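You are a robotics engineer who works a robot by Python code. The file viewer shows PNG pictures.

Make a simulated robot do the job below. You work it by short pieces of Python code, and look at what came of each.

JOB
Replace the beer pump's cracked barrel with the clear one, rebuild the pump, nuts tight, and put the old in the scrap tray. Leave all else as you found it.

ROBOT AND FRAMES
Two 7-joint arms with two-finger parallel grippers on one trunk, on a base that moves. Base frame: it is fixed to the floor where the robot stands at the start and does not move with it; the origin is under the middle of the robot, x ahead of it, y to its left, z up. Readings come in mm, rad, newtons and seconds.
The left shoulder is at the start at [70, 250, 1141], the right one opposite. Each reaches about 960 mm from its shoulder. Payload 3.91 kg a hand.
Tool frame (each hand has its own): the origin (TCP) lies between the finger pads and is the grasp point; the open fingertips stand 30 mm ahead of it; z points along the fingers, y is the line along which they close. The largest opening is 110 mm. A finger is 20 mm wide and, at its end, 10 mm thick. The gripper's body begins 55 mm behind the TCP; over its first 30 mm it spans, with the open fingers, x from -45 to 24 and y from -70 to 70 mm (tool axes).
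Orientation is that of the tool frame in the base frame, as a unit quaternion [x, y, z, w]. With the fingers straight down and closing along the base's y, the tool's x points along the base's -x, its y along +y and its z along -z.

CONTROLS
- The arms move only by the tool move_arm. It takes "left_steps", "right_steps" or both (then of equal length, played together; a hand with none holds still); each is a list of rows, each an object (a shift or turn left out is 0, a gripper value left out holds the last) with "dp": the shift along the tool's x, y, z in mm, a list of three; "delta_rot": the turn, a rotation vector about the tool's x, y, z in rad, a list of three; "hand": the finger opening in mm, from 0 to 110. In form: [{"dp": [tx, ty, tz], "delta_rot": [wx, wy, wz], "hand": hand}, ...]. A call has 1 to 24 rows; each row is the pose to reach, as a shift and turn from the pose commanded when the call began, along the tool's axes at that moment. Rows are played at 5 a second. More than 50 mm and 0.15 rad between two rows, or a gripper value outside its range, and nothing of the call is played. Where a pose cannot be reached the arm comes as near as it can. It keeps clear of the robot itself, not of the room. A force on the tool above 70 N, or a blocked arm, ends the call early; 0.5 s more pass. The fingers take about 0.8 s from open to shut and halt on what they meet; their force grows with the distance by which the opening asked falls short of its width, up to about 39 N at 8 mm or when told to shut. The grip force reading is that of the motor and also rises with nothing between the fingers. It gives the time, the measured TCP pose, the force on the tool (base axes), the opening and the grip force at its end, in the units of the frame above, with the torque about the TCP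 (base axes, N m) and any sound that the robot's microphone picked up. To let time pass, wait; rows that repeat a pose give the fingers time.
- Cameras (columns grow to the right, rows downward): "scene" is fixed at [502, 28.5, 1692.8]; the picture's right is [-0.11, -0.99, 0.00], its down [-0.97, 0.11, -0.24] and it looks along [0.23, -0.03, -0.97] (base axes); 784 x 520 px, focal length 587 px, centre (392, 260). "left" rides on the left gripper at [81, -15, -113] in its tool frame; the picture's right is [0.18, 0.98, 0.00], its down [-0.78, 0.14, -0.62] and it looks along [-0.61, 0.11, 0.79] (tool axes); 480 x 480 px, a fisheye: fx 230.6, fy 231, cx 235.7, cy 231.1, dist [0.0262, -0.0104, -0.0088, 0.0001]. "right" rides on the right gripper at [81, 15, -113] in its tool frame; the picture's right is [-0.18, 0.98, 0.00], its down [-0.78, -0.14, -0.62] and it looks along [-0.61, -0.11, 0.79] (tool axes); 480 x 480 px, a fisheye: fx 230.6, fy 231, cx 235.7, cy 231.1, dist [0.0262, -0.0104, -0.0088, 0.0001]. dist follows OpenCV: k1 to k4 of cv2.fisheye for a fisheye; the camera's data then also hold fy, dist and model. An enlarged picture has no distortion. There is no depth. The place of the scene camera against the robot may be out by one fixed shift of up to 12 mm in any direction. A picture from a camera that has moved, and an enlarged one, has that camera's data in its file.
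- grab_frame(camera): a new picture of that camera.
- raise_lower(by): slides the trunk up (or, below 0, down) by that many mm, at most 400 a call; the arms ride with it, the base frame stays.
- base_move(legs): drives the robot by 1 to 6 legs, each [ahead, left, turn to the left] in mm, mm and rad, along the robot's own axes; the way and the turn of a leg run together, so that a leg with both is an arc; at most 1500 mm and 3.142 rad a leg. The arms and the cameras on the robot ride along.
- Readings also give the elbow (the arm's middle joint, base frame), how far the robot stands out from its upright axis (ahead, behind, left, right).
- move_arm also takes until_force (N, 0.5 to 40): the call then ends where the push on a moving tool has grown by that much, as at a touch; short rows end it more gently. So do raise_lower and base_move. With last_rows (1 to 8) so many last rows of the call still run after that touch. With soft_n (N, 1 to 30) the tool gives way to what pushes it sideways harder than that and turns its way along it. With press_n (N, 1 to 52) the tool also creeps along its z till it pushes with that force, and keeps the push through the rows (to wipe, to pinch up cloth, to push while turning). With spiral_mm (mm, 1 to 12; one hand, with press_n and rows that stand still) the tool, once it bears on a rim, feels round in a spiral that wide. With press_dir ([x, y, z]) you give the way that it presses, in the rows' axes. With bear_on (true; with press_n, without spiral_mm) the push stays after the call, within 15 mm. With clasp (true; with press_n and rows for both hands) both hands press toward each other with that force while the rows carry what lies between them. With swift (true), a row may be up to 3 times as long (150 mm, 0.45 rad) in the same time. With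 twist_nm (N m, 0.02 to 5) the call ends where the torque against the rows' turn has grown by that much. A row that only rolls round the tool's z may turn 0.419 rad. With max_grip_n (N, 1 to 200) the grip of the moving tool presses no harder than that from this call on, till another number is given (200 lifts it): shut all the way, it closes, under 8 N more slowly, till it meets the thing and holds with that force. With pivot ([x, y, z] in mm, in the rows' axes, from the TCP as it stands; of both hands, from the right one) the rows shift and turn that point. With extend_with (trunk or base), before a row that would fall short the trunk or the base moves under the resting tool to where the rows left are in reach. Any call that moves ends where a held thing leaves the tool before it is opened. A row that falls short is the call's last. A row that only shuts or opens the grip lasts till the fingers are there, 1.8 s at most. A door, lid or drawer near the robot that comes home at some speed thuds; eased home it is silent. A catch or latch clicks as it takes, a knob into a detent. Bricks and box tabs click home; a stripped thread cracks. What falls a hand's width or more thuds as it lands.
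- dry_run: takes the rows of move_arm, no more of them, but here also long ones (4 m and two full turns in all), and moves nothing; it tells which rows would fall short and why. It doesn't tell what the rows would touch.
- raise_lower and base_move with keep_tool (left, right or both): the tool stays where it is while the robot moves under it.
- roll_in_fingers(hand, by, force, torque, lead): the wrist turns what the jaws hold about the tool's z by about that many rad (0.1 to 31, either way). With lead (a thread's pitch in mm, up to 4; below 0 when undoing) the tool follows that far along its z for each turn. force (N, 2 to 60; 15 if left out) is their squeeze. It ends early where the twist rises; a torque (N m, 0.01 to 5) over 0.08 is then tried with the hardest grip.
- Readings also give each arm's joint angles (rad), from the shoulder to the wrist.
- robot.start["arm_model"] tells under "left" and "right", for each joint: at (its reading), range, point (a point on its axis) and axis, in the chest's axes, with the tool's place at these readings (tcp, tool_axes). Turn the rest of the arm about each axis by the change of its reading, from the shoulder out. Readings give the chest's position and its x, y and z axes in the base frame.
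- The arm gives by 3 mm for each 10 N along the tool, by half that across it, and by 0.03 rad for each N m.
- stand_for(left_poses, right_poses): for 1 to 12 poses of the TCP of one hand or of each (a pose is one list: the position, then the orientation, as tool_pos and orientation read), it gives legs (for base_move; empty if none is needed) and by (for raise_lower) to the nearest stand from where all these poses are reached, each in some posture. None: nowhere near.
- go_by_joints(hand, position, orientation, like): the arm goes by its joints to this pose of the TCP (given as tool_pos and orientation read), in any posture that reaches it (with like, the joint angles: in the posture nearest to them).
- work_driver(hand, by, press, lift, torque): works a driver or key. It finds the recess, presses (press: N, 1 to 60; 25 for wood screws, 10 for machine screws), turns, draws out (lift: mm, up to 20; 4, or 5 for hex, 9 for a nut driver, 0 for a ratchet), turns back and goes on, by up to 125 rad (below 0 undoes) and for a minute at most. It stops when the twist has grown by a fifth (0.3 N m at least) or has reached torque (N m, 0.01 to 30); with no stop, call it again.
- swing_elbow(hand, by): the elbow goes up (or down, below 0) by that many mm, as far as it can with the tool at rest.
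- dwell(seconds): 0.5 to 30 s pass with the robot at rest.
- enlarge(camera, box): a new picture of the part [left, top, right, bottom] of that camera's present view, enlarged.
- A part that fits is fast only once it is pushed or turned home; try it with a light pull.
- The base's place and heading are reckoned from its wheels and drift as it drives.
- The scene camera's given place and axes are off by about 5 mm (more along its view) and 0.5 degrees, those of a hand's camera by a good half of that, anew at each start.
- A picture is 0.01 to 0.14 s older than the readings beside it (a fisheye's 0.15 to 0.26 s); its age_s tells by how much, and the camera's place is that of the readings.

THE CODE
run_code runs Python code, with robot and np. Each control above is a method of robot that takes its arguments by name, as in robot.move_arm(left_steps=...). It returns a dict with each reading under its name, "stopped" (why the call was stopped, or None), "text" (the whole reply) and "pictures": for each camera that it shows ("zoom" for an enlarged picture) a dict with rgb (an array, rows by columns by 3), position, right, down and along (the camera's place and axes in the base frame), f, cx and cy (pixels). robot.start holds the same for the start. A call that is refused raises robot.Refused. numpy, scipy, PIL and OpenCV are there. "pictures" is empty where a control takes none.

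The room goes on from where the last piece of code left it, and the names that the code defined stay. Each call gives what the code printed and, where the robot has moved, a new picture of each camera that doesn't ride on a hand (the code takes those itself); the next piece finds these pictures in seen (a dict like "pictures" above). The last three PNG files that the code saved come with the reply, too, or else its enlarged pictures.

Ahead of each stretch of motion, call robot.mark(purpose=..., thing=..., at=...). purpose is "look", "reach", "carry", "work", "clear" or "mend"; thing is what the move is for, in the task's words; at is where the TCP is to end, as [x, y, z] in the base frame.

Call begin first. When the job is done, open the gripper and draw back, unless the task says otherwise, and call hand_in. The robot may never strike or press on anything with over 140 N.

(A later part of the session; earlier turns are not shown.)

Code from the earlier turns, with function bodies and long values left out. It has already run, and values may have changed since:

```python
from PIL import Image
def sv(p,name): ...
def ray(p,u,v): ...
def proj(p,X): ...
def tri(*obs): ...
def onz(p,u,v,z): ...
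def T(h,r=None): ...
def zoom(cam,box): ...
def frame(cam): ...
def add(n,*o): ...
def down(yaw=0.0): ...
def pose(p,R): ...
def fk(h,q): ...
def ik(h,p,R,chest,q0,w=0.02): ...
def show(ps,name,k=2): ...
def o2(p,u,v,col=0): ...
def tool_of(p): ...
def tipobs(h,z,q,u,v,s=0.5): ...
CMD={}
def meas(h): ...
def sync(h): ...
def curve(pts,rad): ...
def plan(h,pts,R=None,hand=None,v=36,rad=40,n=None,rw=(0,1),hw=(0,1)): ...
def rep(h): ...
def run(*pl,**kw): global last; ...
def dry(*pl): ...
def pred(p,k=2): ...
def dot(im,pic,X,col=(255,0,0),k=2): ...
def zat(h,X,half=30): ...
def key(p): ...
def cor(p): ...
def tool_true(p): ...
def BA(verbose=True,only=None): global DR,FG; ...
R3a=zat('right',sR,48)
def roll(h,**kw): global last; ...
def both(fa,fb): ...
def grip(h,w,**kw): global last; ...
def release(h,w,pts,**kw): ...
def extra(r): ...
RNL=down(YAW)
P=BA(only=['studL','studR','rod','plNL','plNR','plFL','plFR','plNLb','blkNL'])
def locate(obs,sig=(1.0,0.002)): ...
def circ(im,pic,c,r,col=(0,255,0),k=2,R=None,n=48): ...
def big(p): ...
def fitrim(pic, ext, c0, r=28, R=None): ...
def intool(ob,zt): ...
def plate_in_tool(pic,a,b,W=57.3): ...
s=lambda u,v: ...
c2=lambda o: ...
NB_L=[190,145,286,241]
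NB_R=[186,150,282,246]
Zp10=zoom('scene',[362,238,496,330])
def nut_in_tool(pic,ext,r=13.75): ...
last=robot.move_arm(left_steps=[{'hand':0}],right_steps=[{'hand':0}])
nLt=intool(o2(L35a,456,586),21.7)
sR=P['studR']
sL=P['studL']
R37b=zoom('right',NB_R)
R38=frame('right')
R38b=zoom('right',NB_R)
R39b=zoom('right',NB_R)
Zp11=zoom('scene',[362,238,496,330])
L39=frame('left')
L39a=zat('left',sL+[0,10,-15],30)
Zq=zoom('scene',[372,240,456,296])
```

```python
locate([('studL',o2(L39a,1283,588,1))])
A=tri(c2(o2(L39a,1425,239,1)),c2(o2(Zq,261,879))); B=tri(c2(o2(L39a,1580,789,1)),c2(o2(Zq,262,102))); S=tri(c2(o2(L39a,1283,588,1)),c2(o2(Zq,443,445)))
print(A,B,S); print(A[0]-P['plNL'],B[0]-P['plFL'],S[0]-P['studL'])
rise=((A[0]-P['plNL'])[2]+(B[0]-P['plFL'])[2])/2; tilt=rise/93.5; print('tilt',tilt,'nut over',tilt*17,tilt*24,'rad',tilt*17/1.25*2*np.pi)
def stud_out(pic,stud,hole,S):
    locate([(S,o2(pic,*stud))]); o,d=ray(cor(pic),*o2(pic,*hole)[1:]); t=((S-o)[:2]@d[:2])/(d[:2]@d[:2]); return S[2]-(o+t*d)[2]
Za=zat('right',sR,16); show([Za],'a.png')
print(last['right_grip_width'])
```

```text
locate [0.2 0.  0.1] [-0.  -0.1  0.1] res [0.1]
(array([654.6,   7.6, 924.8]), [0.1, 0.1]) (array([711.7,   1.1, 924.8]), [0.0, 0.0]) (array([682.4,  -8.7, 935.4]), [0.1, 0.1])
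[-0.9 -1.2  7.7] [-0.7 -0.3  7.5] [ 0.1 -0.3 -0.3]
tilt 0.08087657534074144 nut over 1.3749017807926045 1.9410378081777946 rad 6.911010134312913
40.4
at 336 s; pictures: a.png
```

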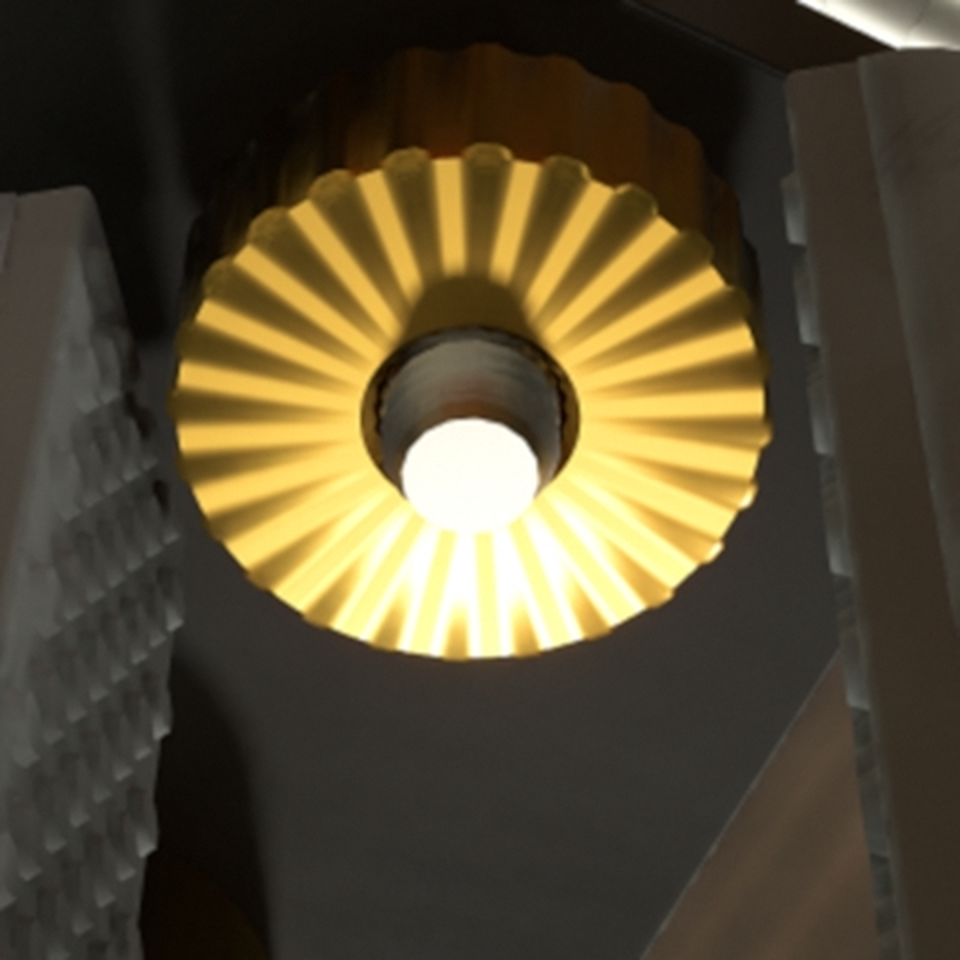

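```python
robot.mark(purpose='mend',thing='right nut of the beer pump',at=[float(sR[0]),float(sR[1]),954.])
roll('right',by=-6.25,force=15,torque=0.5,lead=-1.25)
L40a=zat('left',sL+[0,10,-15],30); R40b=zoom('right',NB_R); show([R40b,L40a],'a.png'); print(pred(L40a))
Zq2=zoom('scene',[372,240,456,296]); show([Zq2],'b.png',2)
```

```text
>> left_mean force : [0.18, 0.11, -0.36]
  >> right_mean force : [-0.31, -0.04, -1.82]
  >> fingers rolled : -6.248
  >> strokes : 3
clock 349.1
right at [ 668.9 -110.5  954.9] meas-cmd [0. 0. 0.] rot err mrad [0. 0. 0.] F [0.1, 0.1, 0.0] Tq [0.0, -0.01, 0.0] grip 40.4 0.1 q [1.211, 0.6, -1.443, 1.909, -1.871, 1.597, -0.773]
{'studL': [320.0, 591.0], 'plNL': [531.0, 212.0], 'plFL': [661.0, 750.0], 'plNLb': [602.0, 160.0], 'plNL2': [544.0, 216.0], 'plFL2': [672.0, 753.0]}
at 349 s; pictures: scene, a.png, b.png
```

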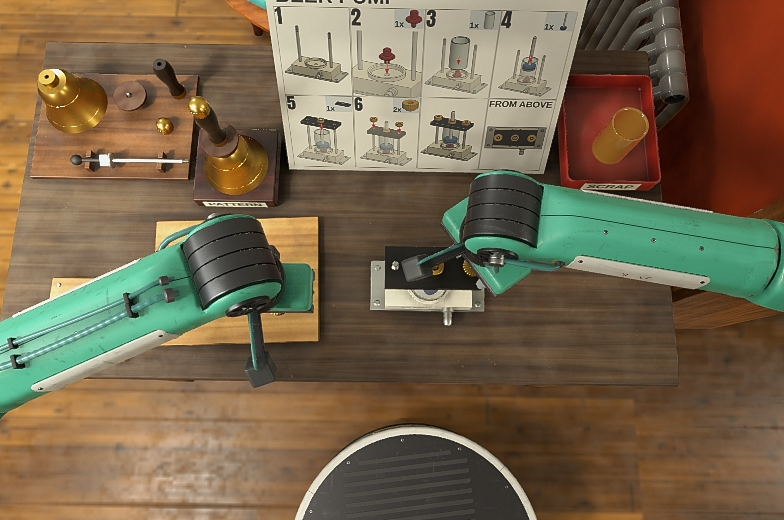

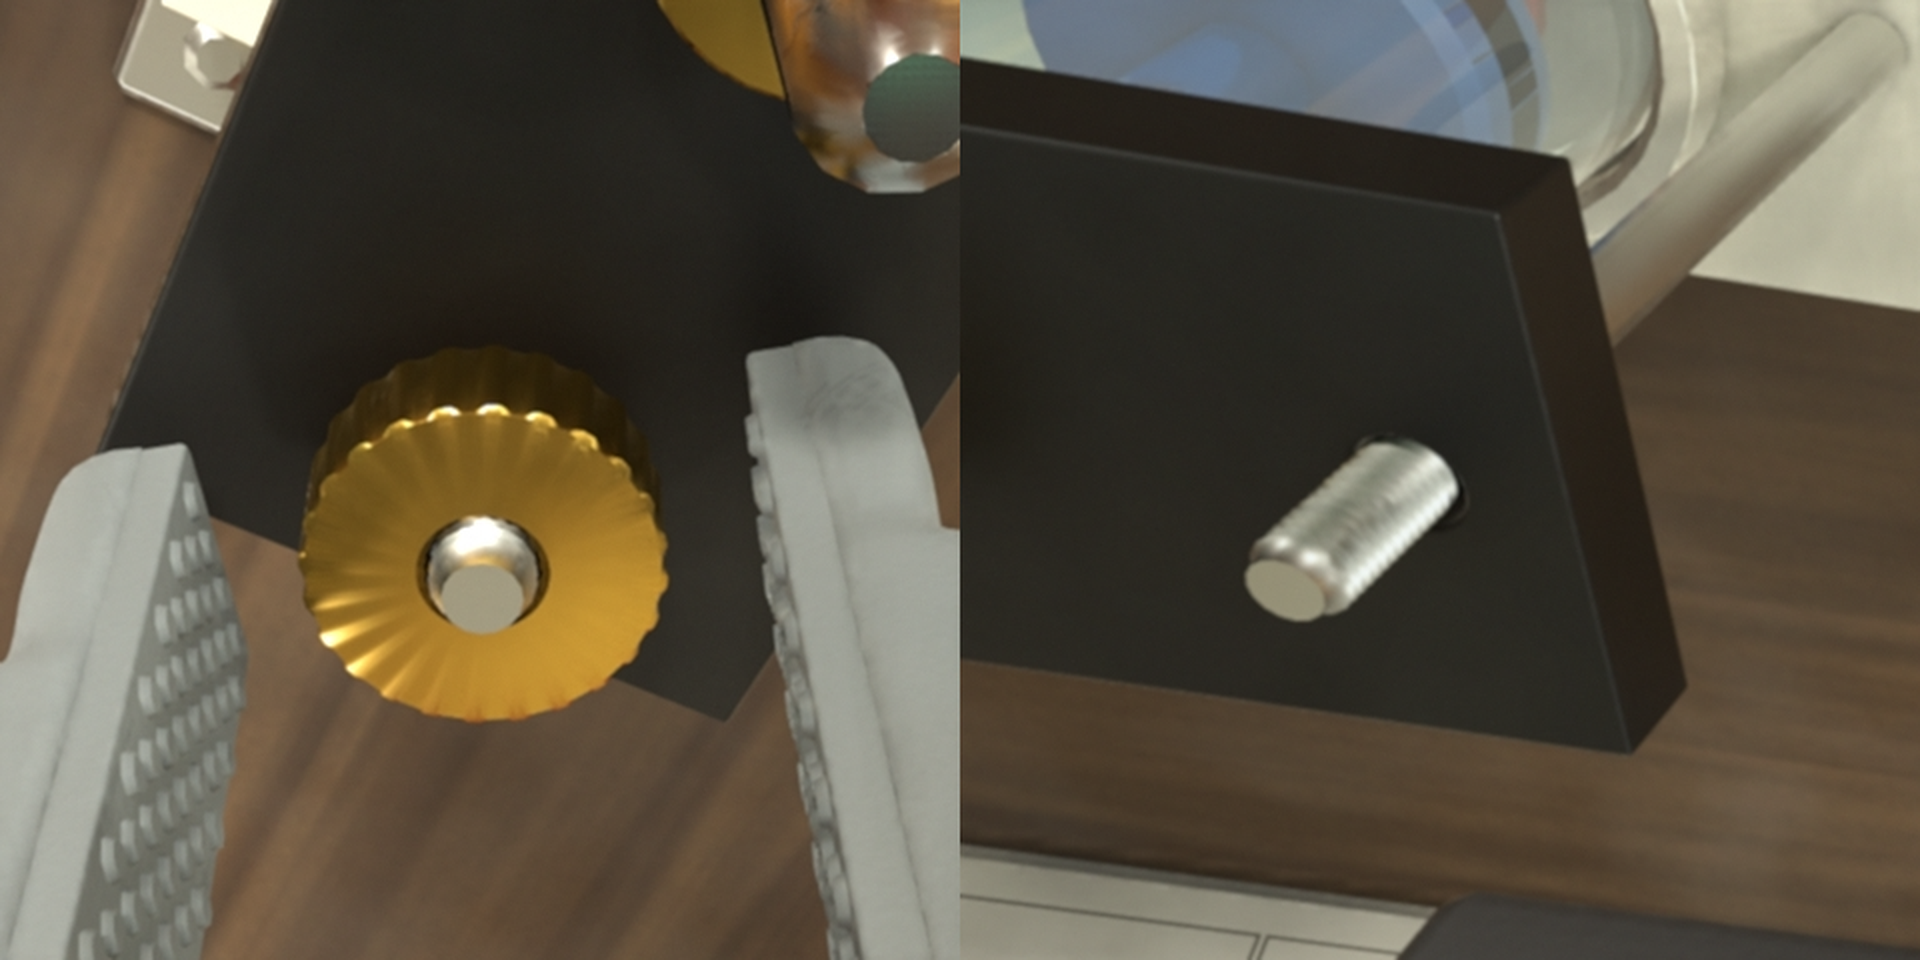

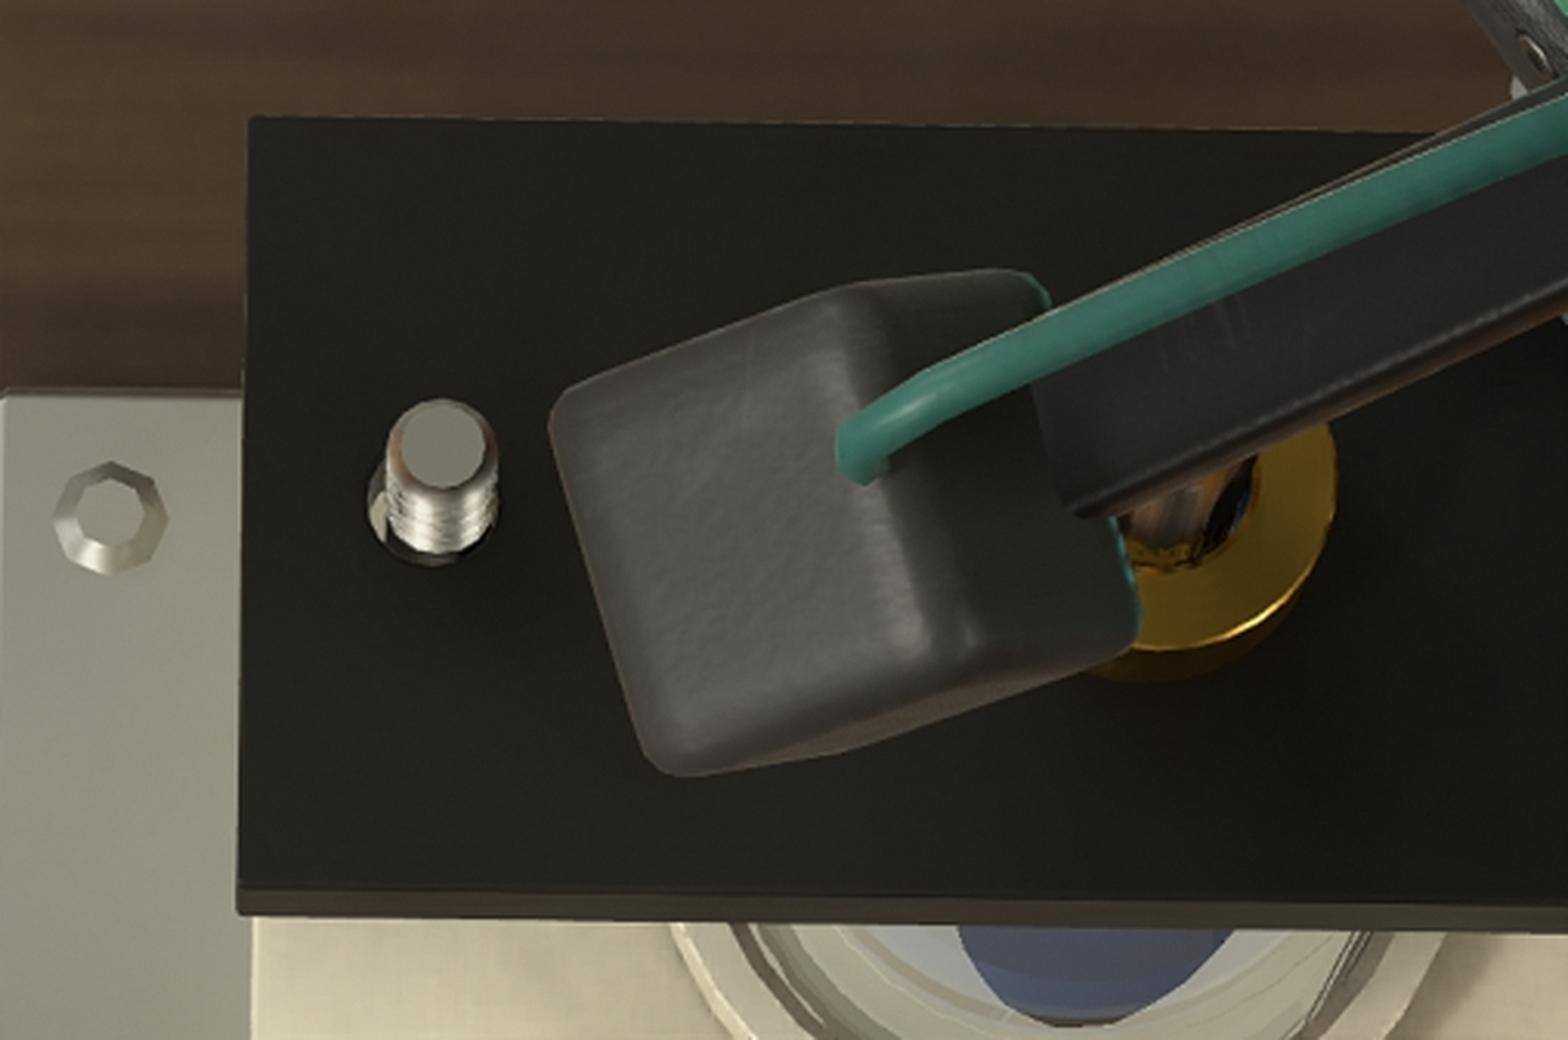

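```python
locate([('studL',o2(L40a,1286,590,1))])
A=tri(c2(o2(L40a,1498,214,1)),c2(o2(Zq2,237,885))); B=tri(c2(o2(L40a,1632,754,1)),c2(o2(Zq2,248,116))); print(A[0]-P['plNL'],B[0]-P['plFL'])
P['plNL2']=A[0];P['plFL2']=B[0]
p0=CMD['right'][0]; RW=down(np.radians(-30))
robot.mark(purpose='carry',thing='left nut onto its stud',at=[float(sL[0]),float(sL[1]),959.])
a,b=both(lambda n:plan('right',[[p0[0],p0[1],990],[655,-260,985]],RW,rad=20,n=n,rw=(0.25,1)),lambda n:plan('left',[[sL[0],sL[1],1000],[sL[0],sL[1],979]],RNL,rad=18,n=n))
print((b['ps']-a['ps'])[:,1]); run(a,b)
L41=frame('left'); L41a=zoom('left',[150,85,310,245]); L41b=zoom('left',NB_L); show([L41a,L41b],'a.png'); print(pred(L41a)); print(pred(L41b))
```

```text
locate [-0.  -0.2  0.2] [-0.3 -0.1 -0.1] res [0.1]
[0.  0.4 0.5] [0.2 0.7 0.4]
[248.3 232.  230.8 232.7 234.7 236.6 245.2 251.6]
right at [ 655.4 -261.3  984. ] meas-cmd [ 0.4 -1.3 -1. ] rot err mrad [ 2.2 -4.9  0.1] F [0.0, 0.6, -0.2] Tq [0.01, -0.02, 0.0] grip 40.4 0.2 q [1.244, 0.983, -1.41, 2.049, -1.789, 1.546, -1.564]
left at [681.1  -7.2 979. ] meas-cmd [-1.1  1.2 -0. ] rot err mrad [-1.1  1.2 -0.4] F [0.7, 0.1, -0.2] Tq [0.01, -0.02, 0.0] grip 24.9 39.3 q [1.199, 0.302, -1.36, 1.738, 1.232, -1.716, 1.246]
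{'studL': [508.0, 673.0], 'rod': [92.0, 724.0], 'plNL': [633.0, 458.0], 'plFL': [556.0, 779.0], 'bpNL': [698.0, 249.0], 'scNL': [646.0, 294.0], 'bdFR': [838.0, 822.0], 'plNLb': [628.0, 437.0], 'scFL': [595.0, 518.0], 'blkNL': [607.0, 264.0], 'plNL2': [636.0, 460.0], 'plFL2': [560.0, 781.0], 'rod2': [97.0, 722.0]}
{'studL': [438.0, 464.0], 'plNL': [674.0, 58.0], 'plFL': [529.0, 663.0], 'plNLb': [666.0, 17.0], 'scFL': [602.0, 171.0], 'plNL2': [679.0, 60.0], 'plFL2': [536.0, 667.0]}
at 352 s; pictures: scene, a.png
```

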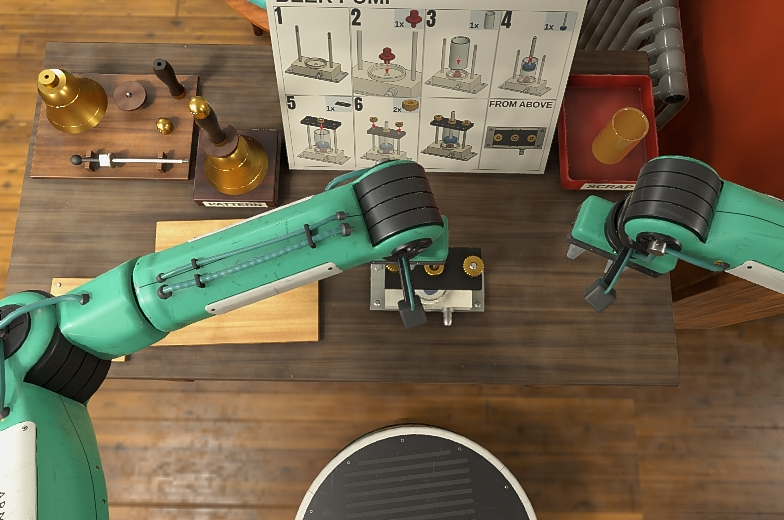

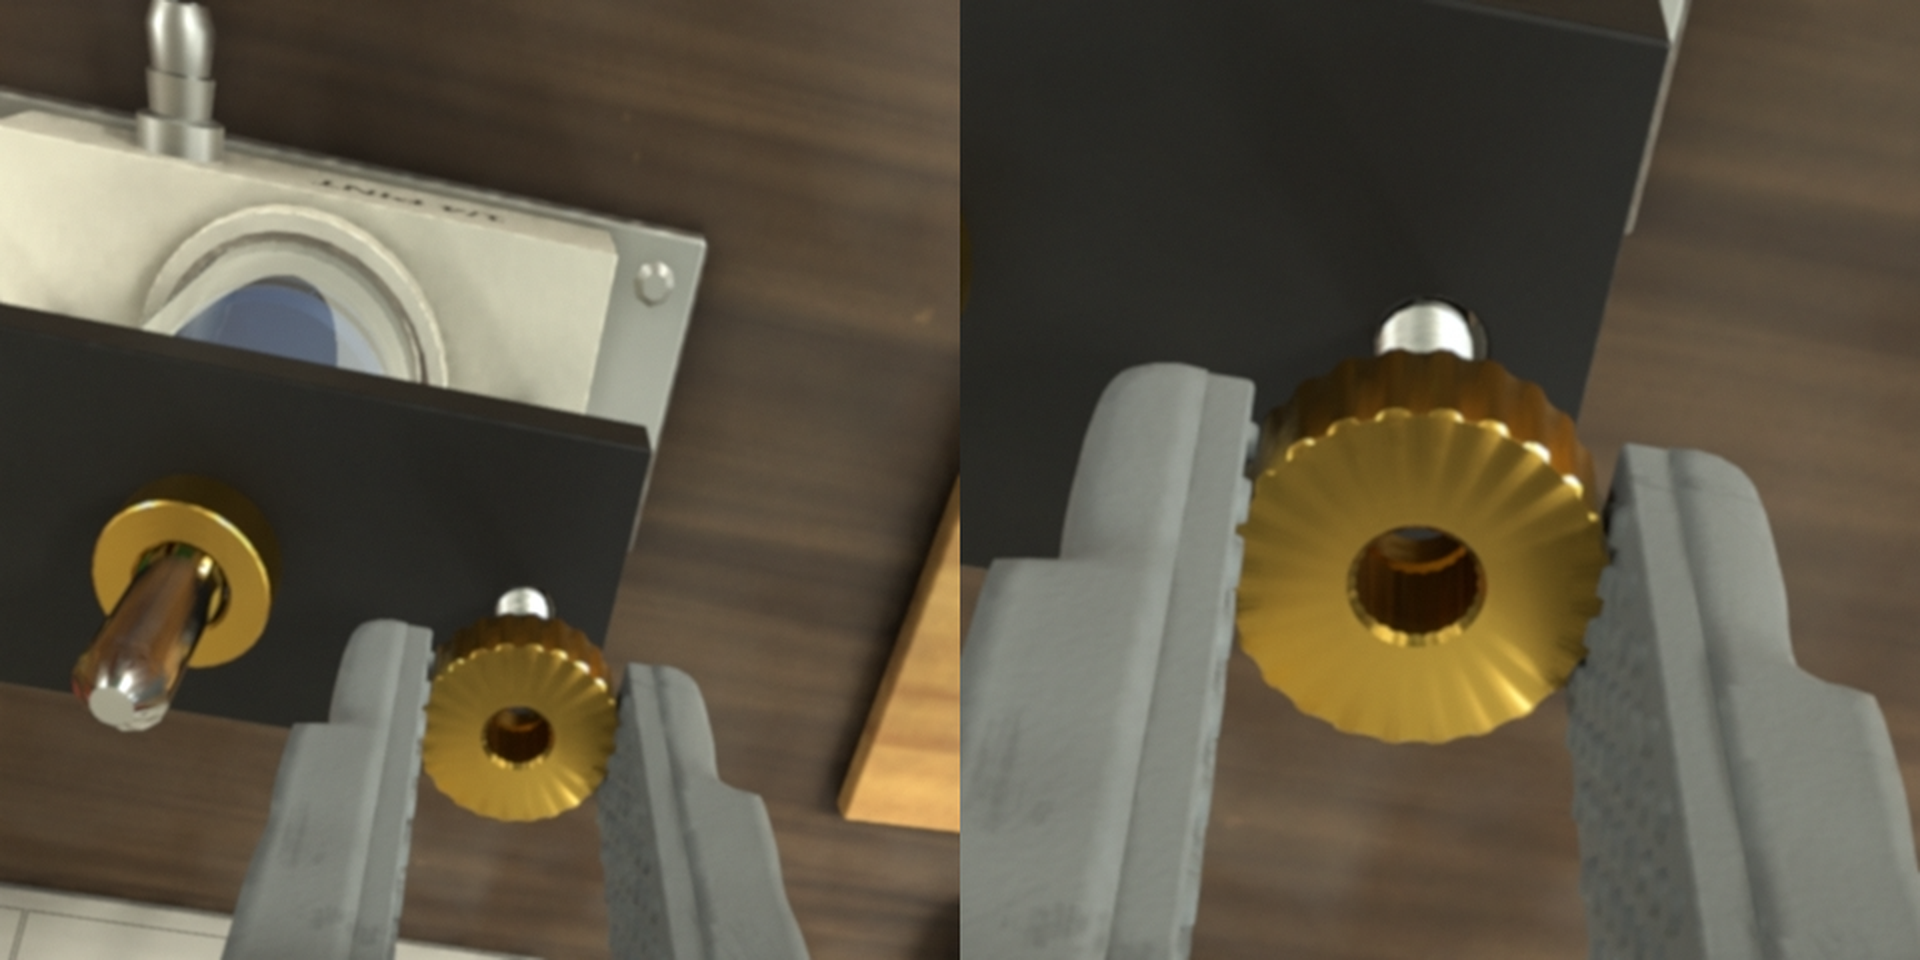

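```python
p,R=locate([('plNL2',o2(L41b,1669,43,1)),('bpNL',o2(L41a,707,238)),('scNL',o2(L41a,654,284)),('blkNL',o2(L41a,617,254))],sig=(1.5,0.002))
print(p,1000*(R*RNL.inv()).as_rotvec(),'stud in tool',R.inv().apply(sL-p), 'by stud base',intool(o2(L41b,1425,352,1),p[2]-917.5))
CMD['left']=(p,RNL); t=sL-RNL.apply([nLt[0],nLt[1],0])
run(plan('left',[[t[0],t[1],974.5],[t[0],t[1],953]],RNL,v=2.4,rad=2),until_force=4)
L42b=zoom('left',NB_L); R42=zat('right',[668,-120,915],30); show([L42b,R42],'a.png'); print(pred(R42))
Zr0=zoom('scene',[425,240,509,296])
```

```text
locate [ 1.5 -2.  -0.7] [ 0.3 -1.8 -0.4] res [0.9 0.8 1.  0.3]
[682.6  -8.9 978.1] [-0.5 -1.1 -1.9] stud in tool [ 0.5  0.5 42.4] by stud base [ 0.1  0.6 60.6]
  STOPPED stopped in row 8 (left hand): the force on the tool changed by as much as was asked; the commanded pose now lies on the row's line, as far along as the tool got
left at [681.2  -7.3 970.2] meas-cmd [0. 0. 0.] rot err mrad [0. 0. 0.] F [3.1, -0.6, 1.2] Tq [-0.05, -0.09, 0.01] grip 24.9 39.8 q [1.187, 0.304, -1.367, 1.733, 1.216, -1.703, 1.243]
{'studR': [645.0, 523.0], 'plNR': [276.0, 268.0], 'scFL': [940.0, 89.0], 'plFR': [371.0, 914.0], 'plNR2': [289.0, 262.0], 'plFR2': [381.0, 910.0]}
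at 354 s; pictures: scene, a.png
```

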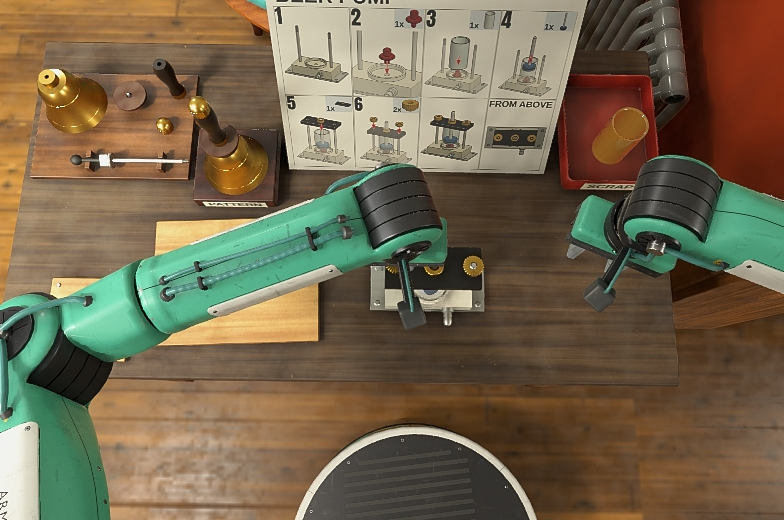

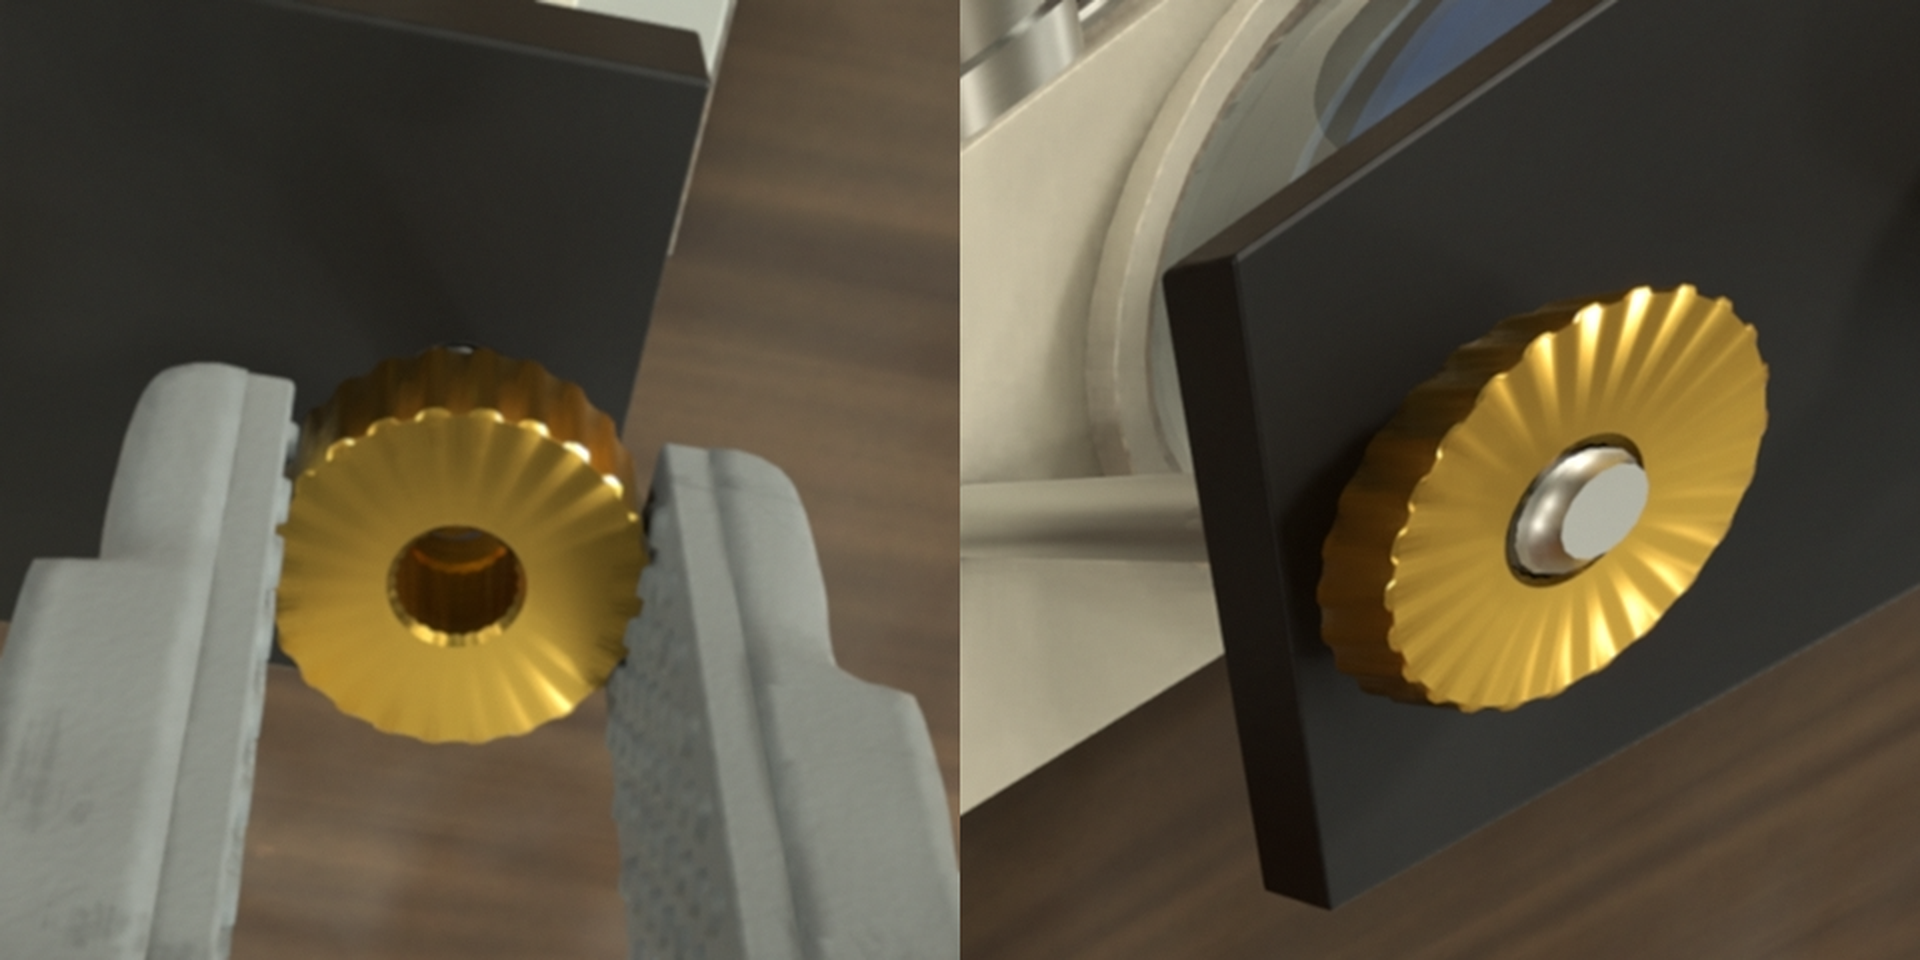

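```python
L42a=zoom('left',[150,85,310,245]); L42c=zoom('left',[218,180,258,220]); show([L42a,L42c],'a.png'); print(pred(L42a))
R42c=zat('right',sL,30); show([frame('right'),R42c],'b.png')
Zs=zoom('scene',[372,240,456,296]); show([Zs],'c.png',1.5)
```

```text
{'studL': [510.0, 700.0], 'rod': [72.0, 759.0], 'plNL': [641.0, 476.0], 'plFL': [560.0, 805.0], 'bpNL': [706.0, 254.0], 'scNL': [652.0, 300.0], 'bdFR': [845.0, 838.0], 'plNLb': [636.0, 453.0], 'scFL': [598.0, 529.0], 'blkNL': [612.0, 270.0], 'plNL2': [644.0, 478.0], 'plFL2': [563.0, 807.0], 'rod2': [77.0, 757.0]}
at 354 s; pictures: a.png, b.png, c.png
```

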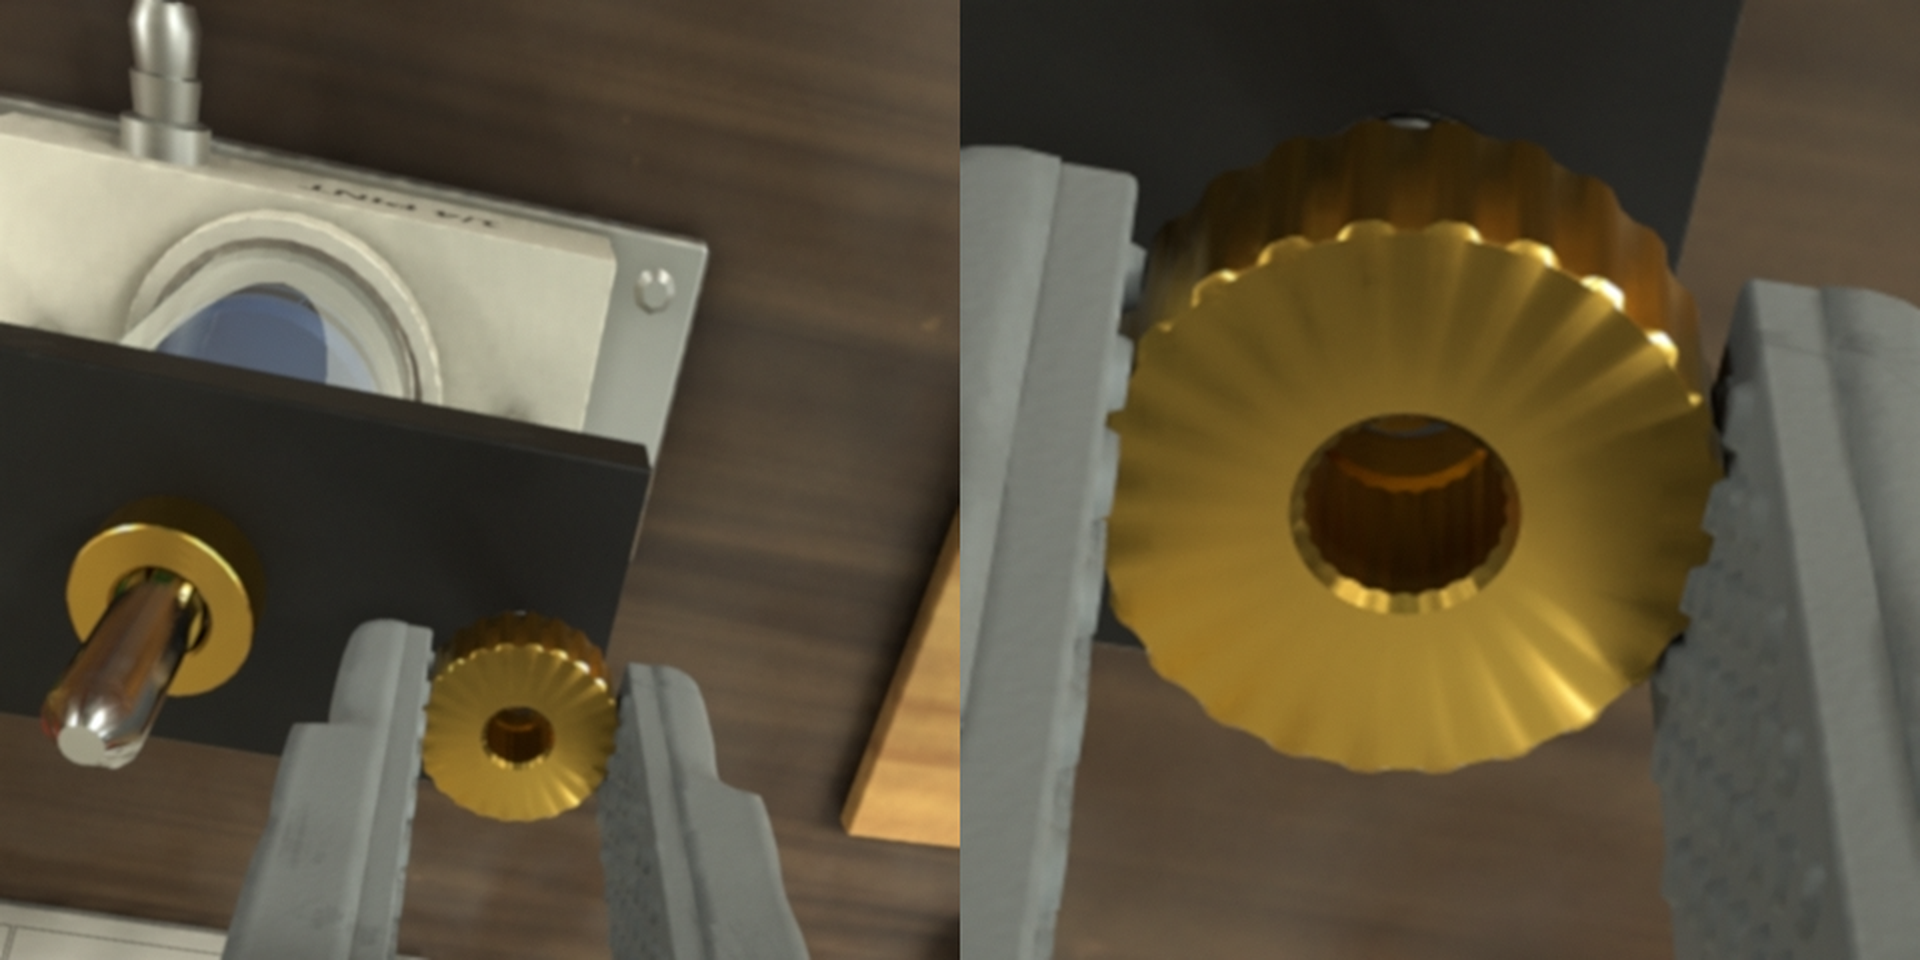

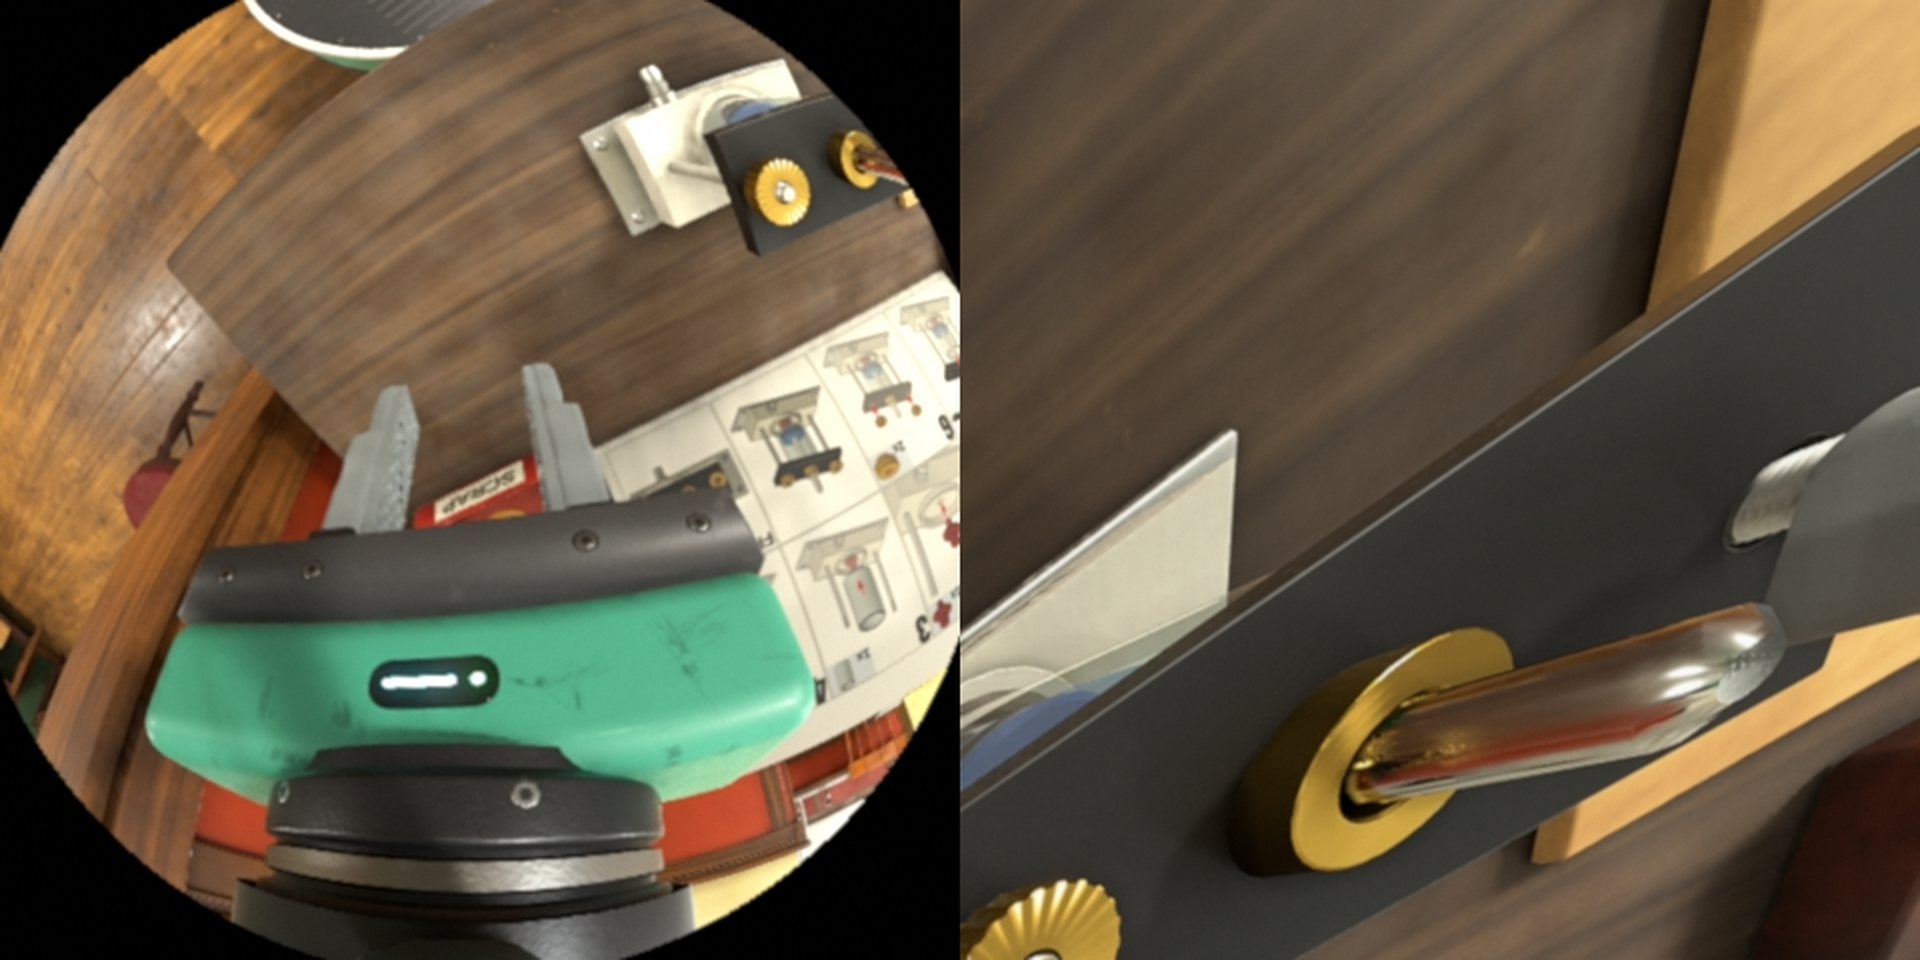

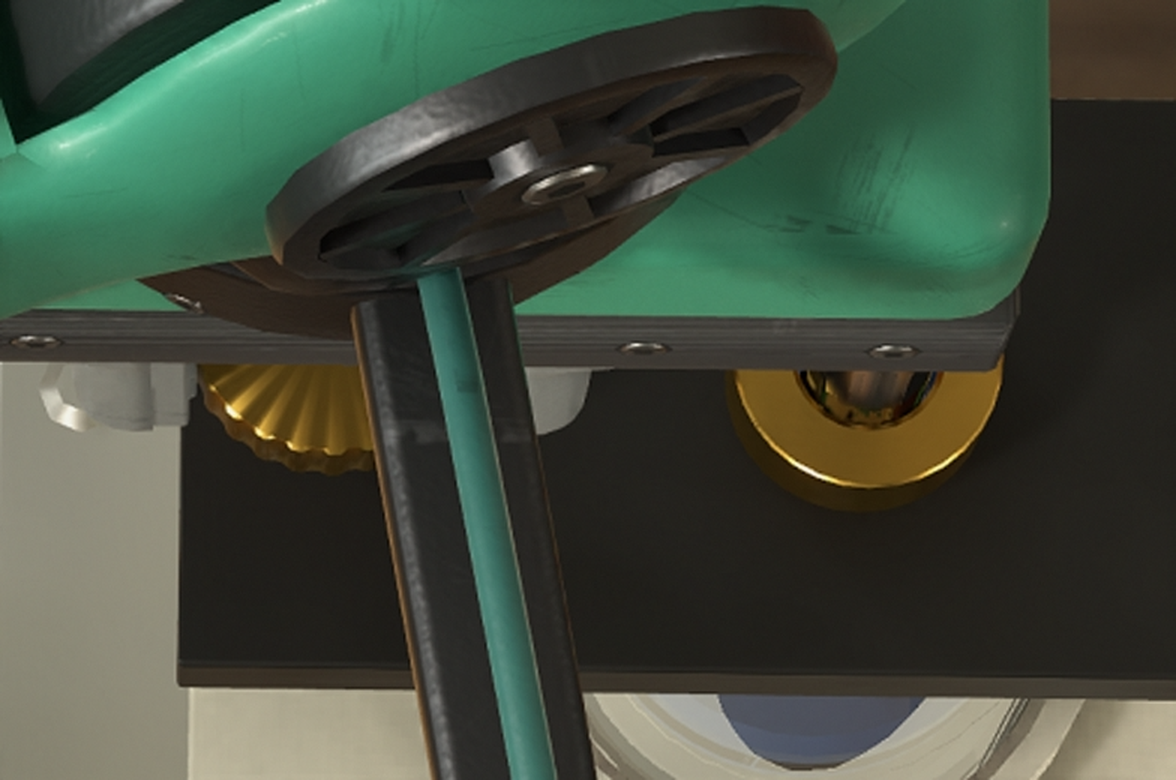

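```python
im=big(Zs); circ(im,Zs,[sL[0],sL[1],948.3],13.75,n=96); circ(im,Zs,[sL[0],sL[1],939.3],13.75,(255,0,0),n=96)
Image.fromarray(im[420:700,220:620]).resize((1200,840),Image.LANCZOS).save('a.png')
for z in (33.5,34.5,35.5): print(z,intool(o2(L42c,1407,426,1),z))
print('nut centre',[intool(o2(L42c,1405,513,1),z) for z in (21,22,23)])
Zs2=zoom('scene',[425,240,509,296]); im=big(Zs2); circ(im,Zs2,[sR[0],sR[1],931.8],13.75,n=96); circ(im,Zs2,[sR[0],sR[1],922.8],13.75,(255,0,0),n=96); Image.fromarray(im[250:750,600:1200]).resize((1200,1000),Image.LANCZOS).save('b.png')
```

```text
33.5 [-2.2  0.5 33.5]
34.5 [-2.7  0.6 34.5]
35.5 [-3.3  0.7 35.5]
nut centre [array([ 0.6, -0. , 21. ]), array([ 0. ,  0.1, 22. ]), array([-0.6,  0.2, 23. ])]
at 354 s; pictures: a.png, b.png
```

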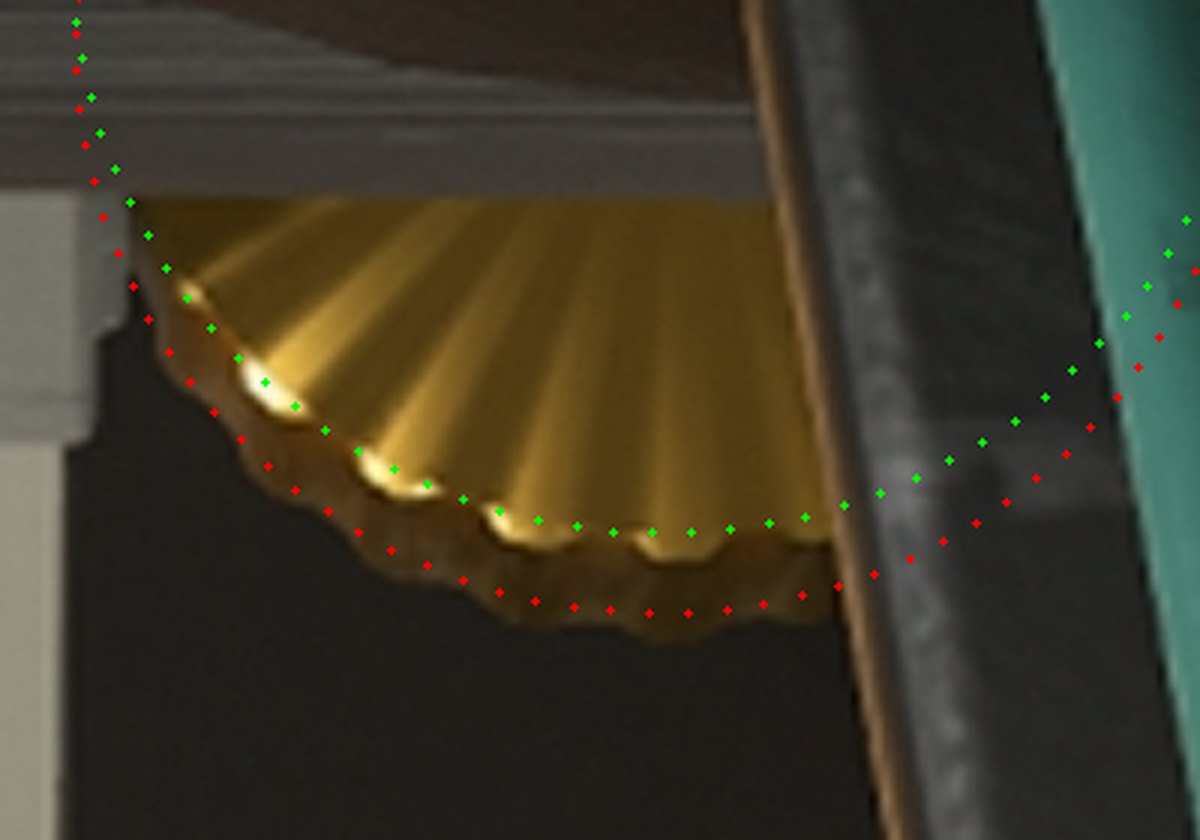

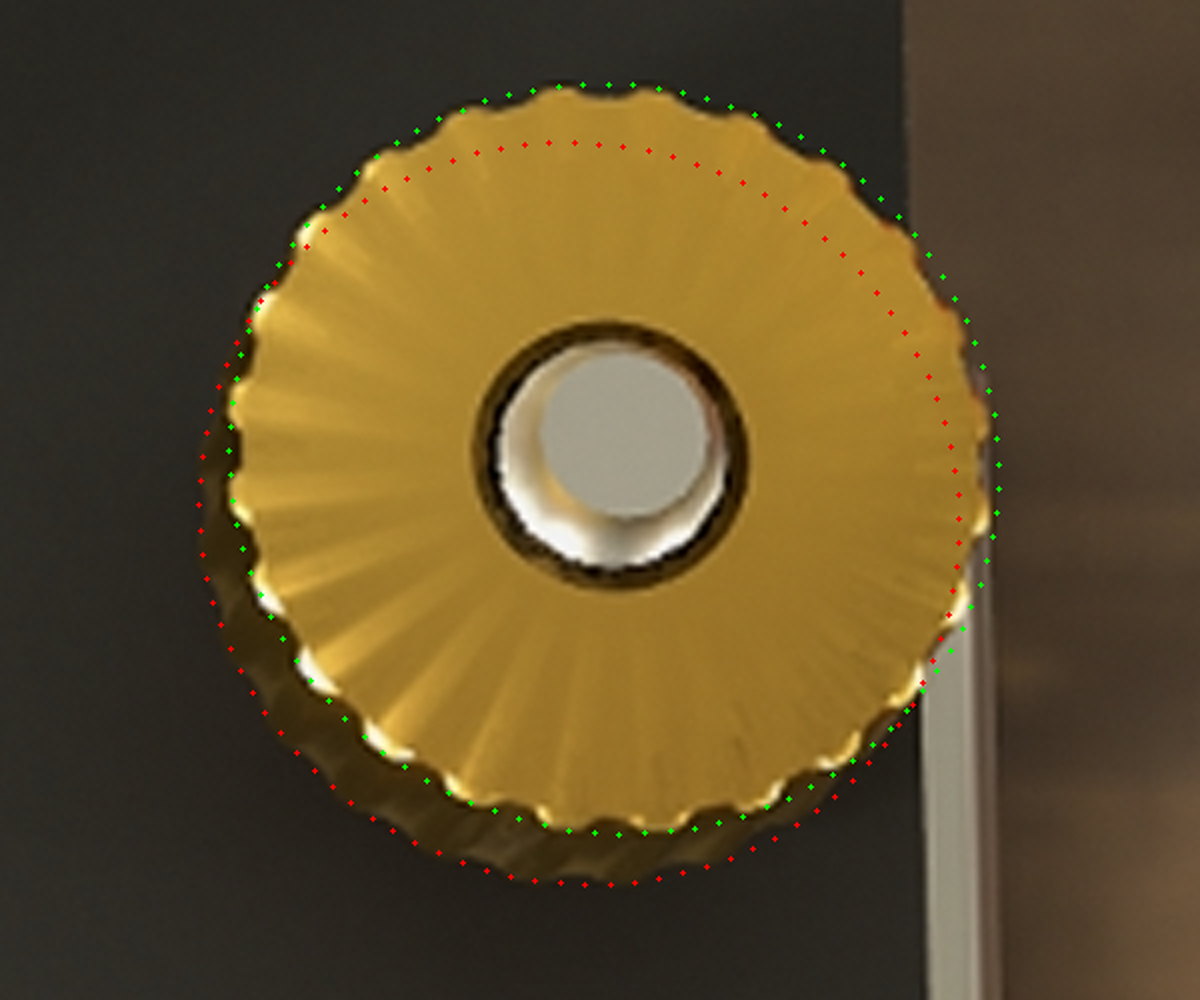

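```python
p0=CMD['left'][0]; t=p0+[1.1,0.1,0]
run(plan('left',[[t[0],t[1],p0[2]-0.5],[t[0],t[1],953]],v=2,rad=0.8),until_force=6)
L43b=zoom('left',NB_L); show([R37b,L43b],'a.png')
```

```text
STOPPED stopped in row 12 (left hand): the force on the tool changed by as much as was asked; the commanded pose now lies on the row's line, as far along as the tool got
left at [682.3  -8.3 959. ] meas-cmd [0. 0. 0.] rot err mrad [0. 0. 0.] F [0.4, -1.1, -0.4] Tq [-0.07, 0.01, 0.01] grip 24.9 38.8 q [1.171, 0.302, -1.375, 1.719, 1.201, -1.688, 1.23]
at 357 s; pictures: scene, a.png
```

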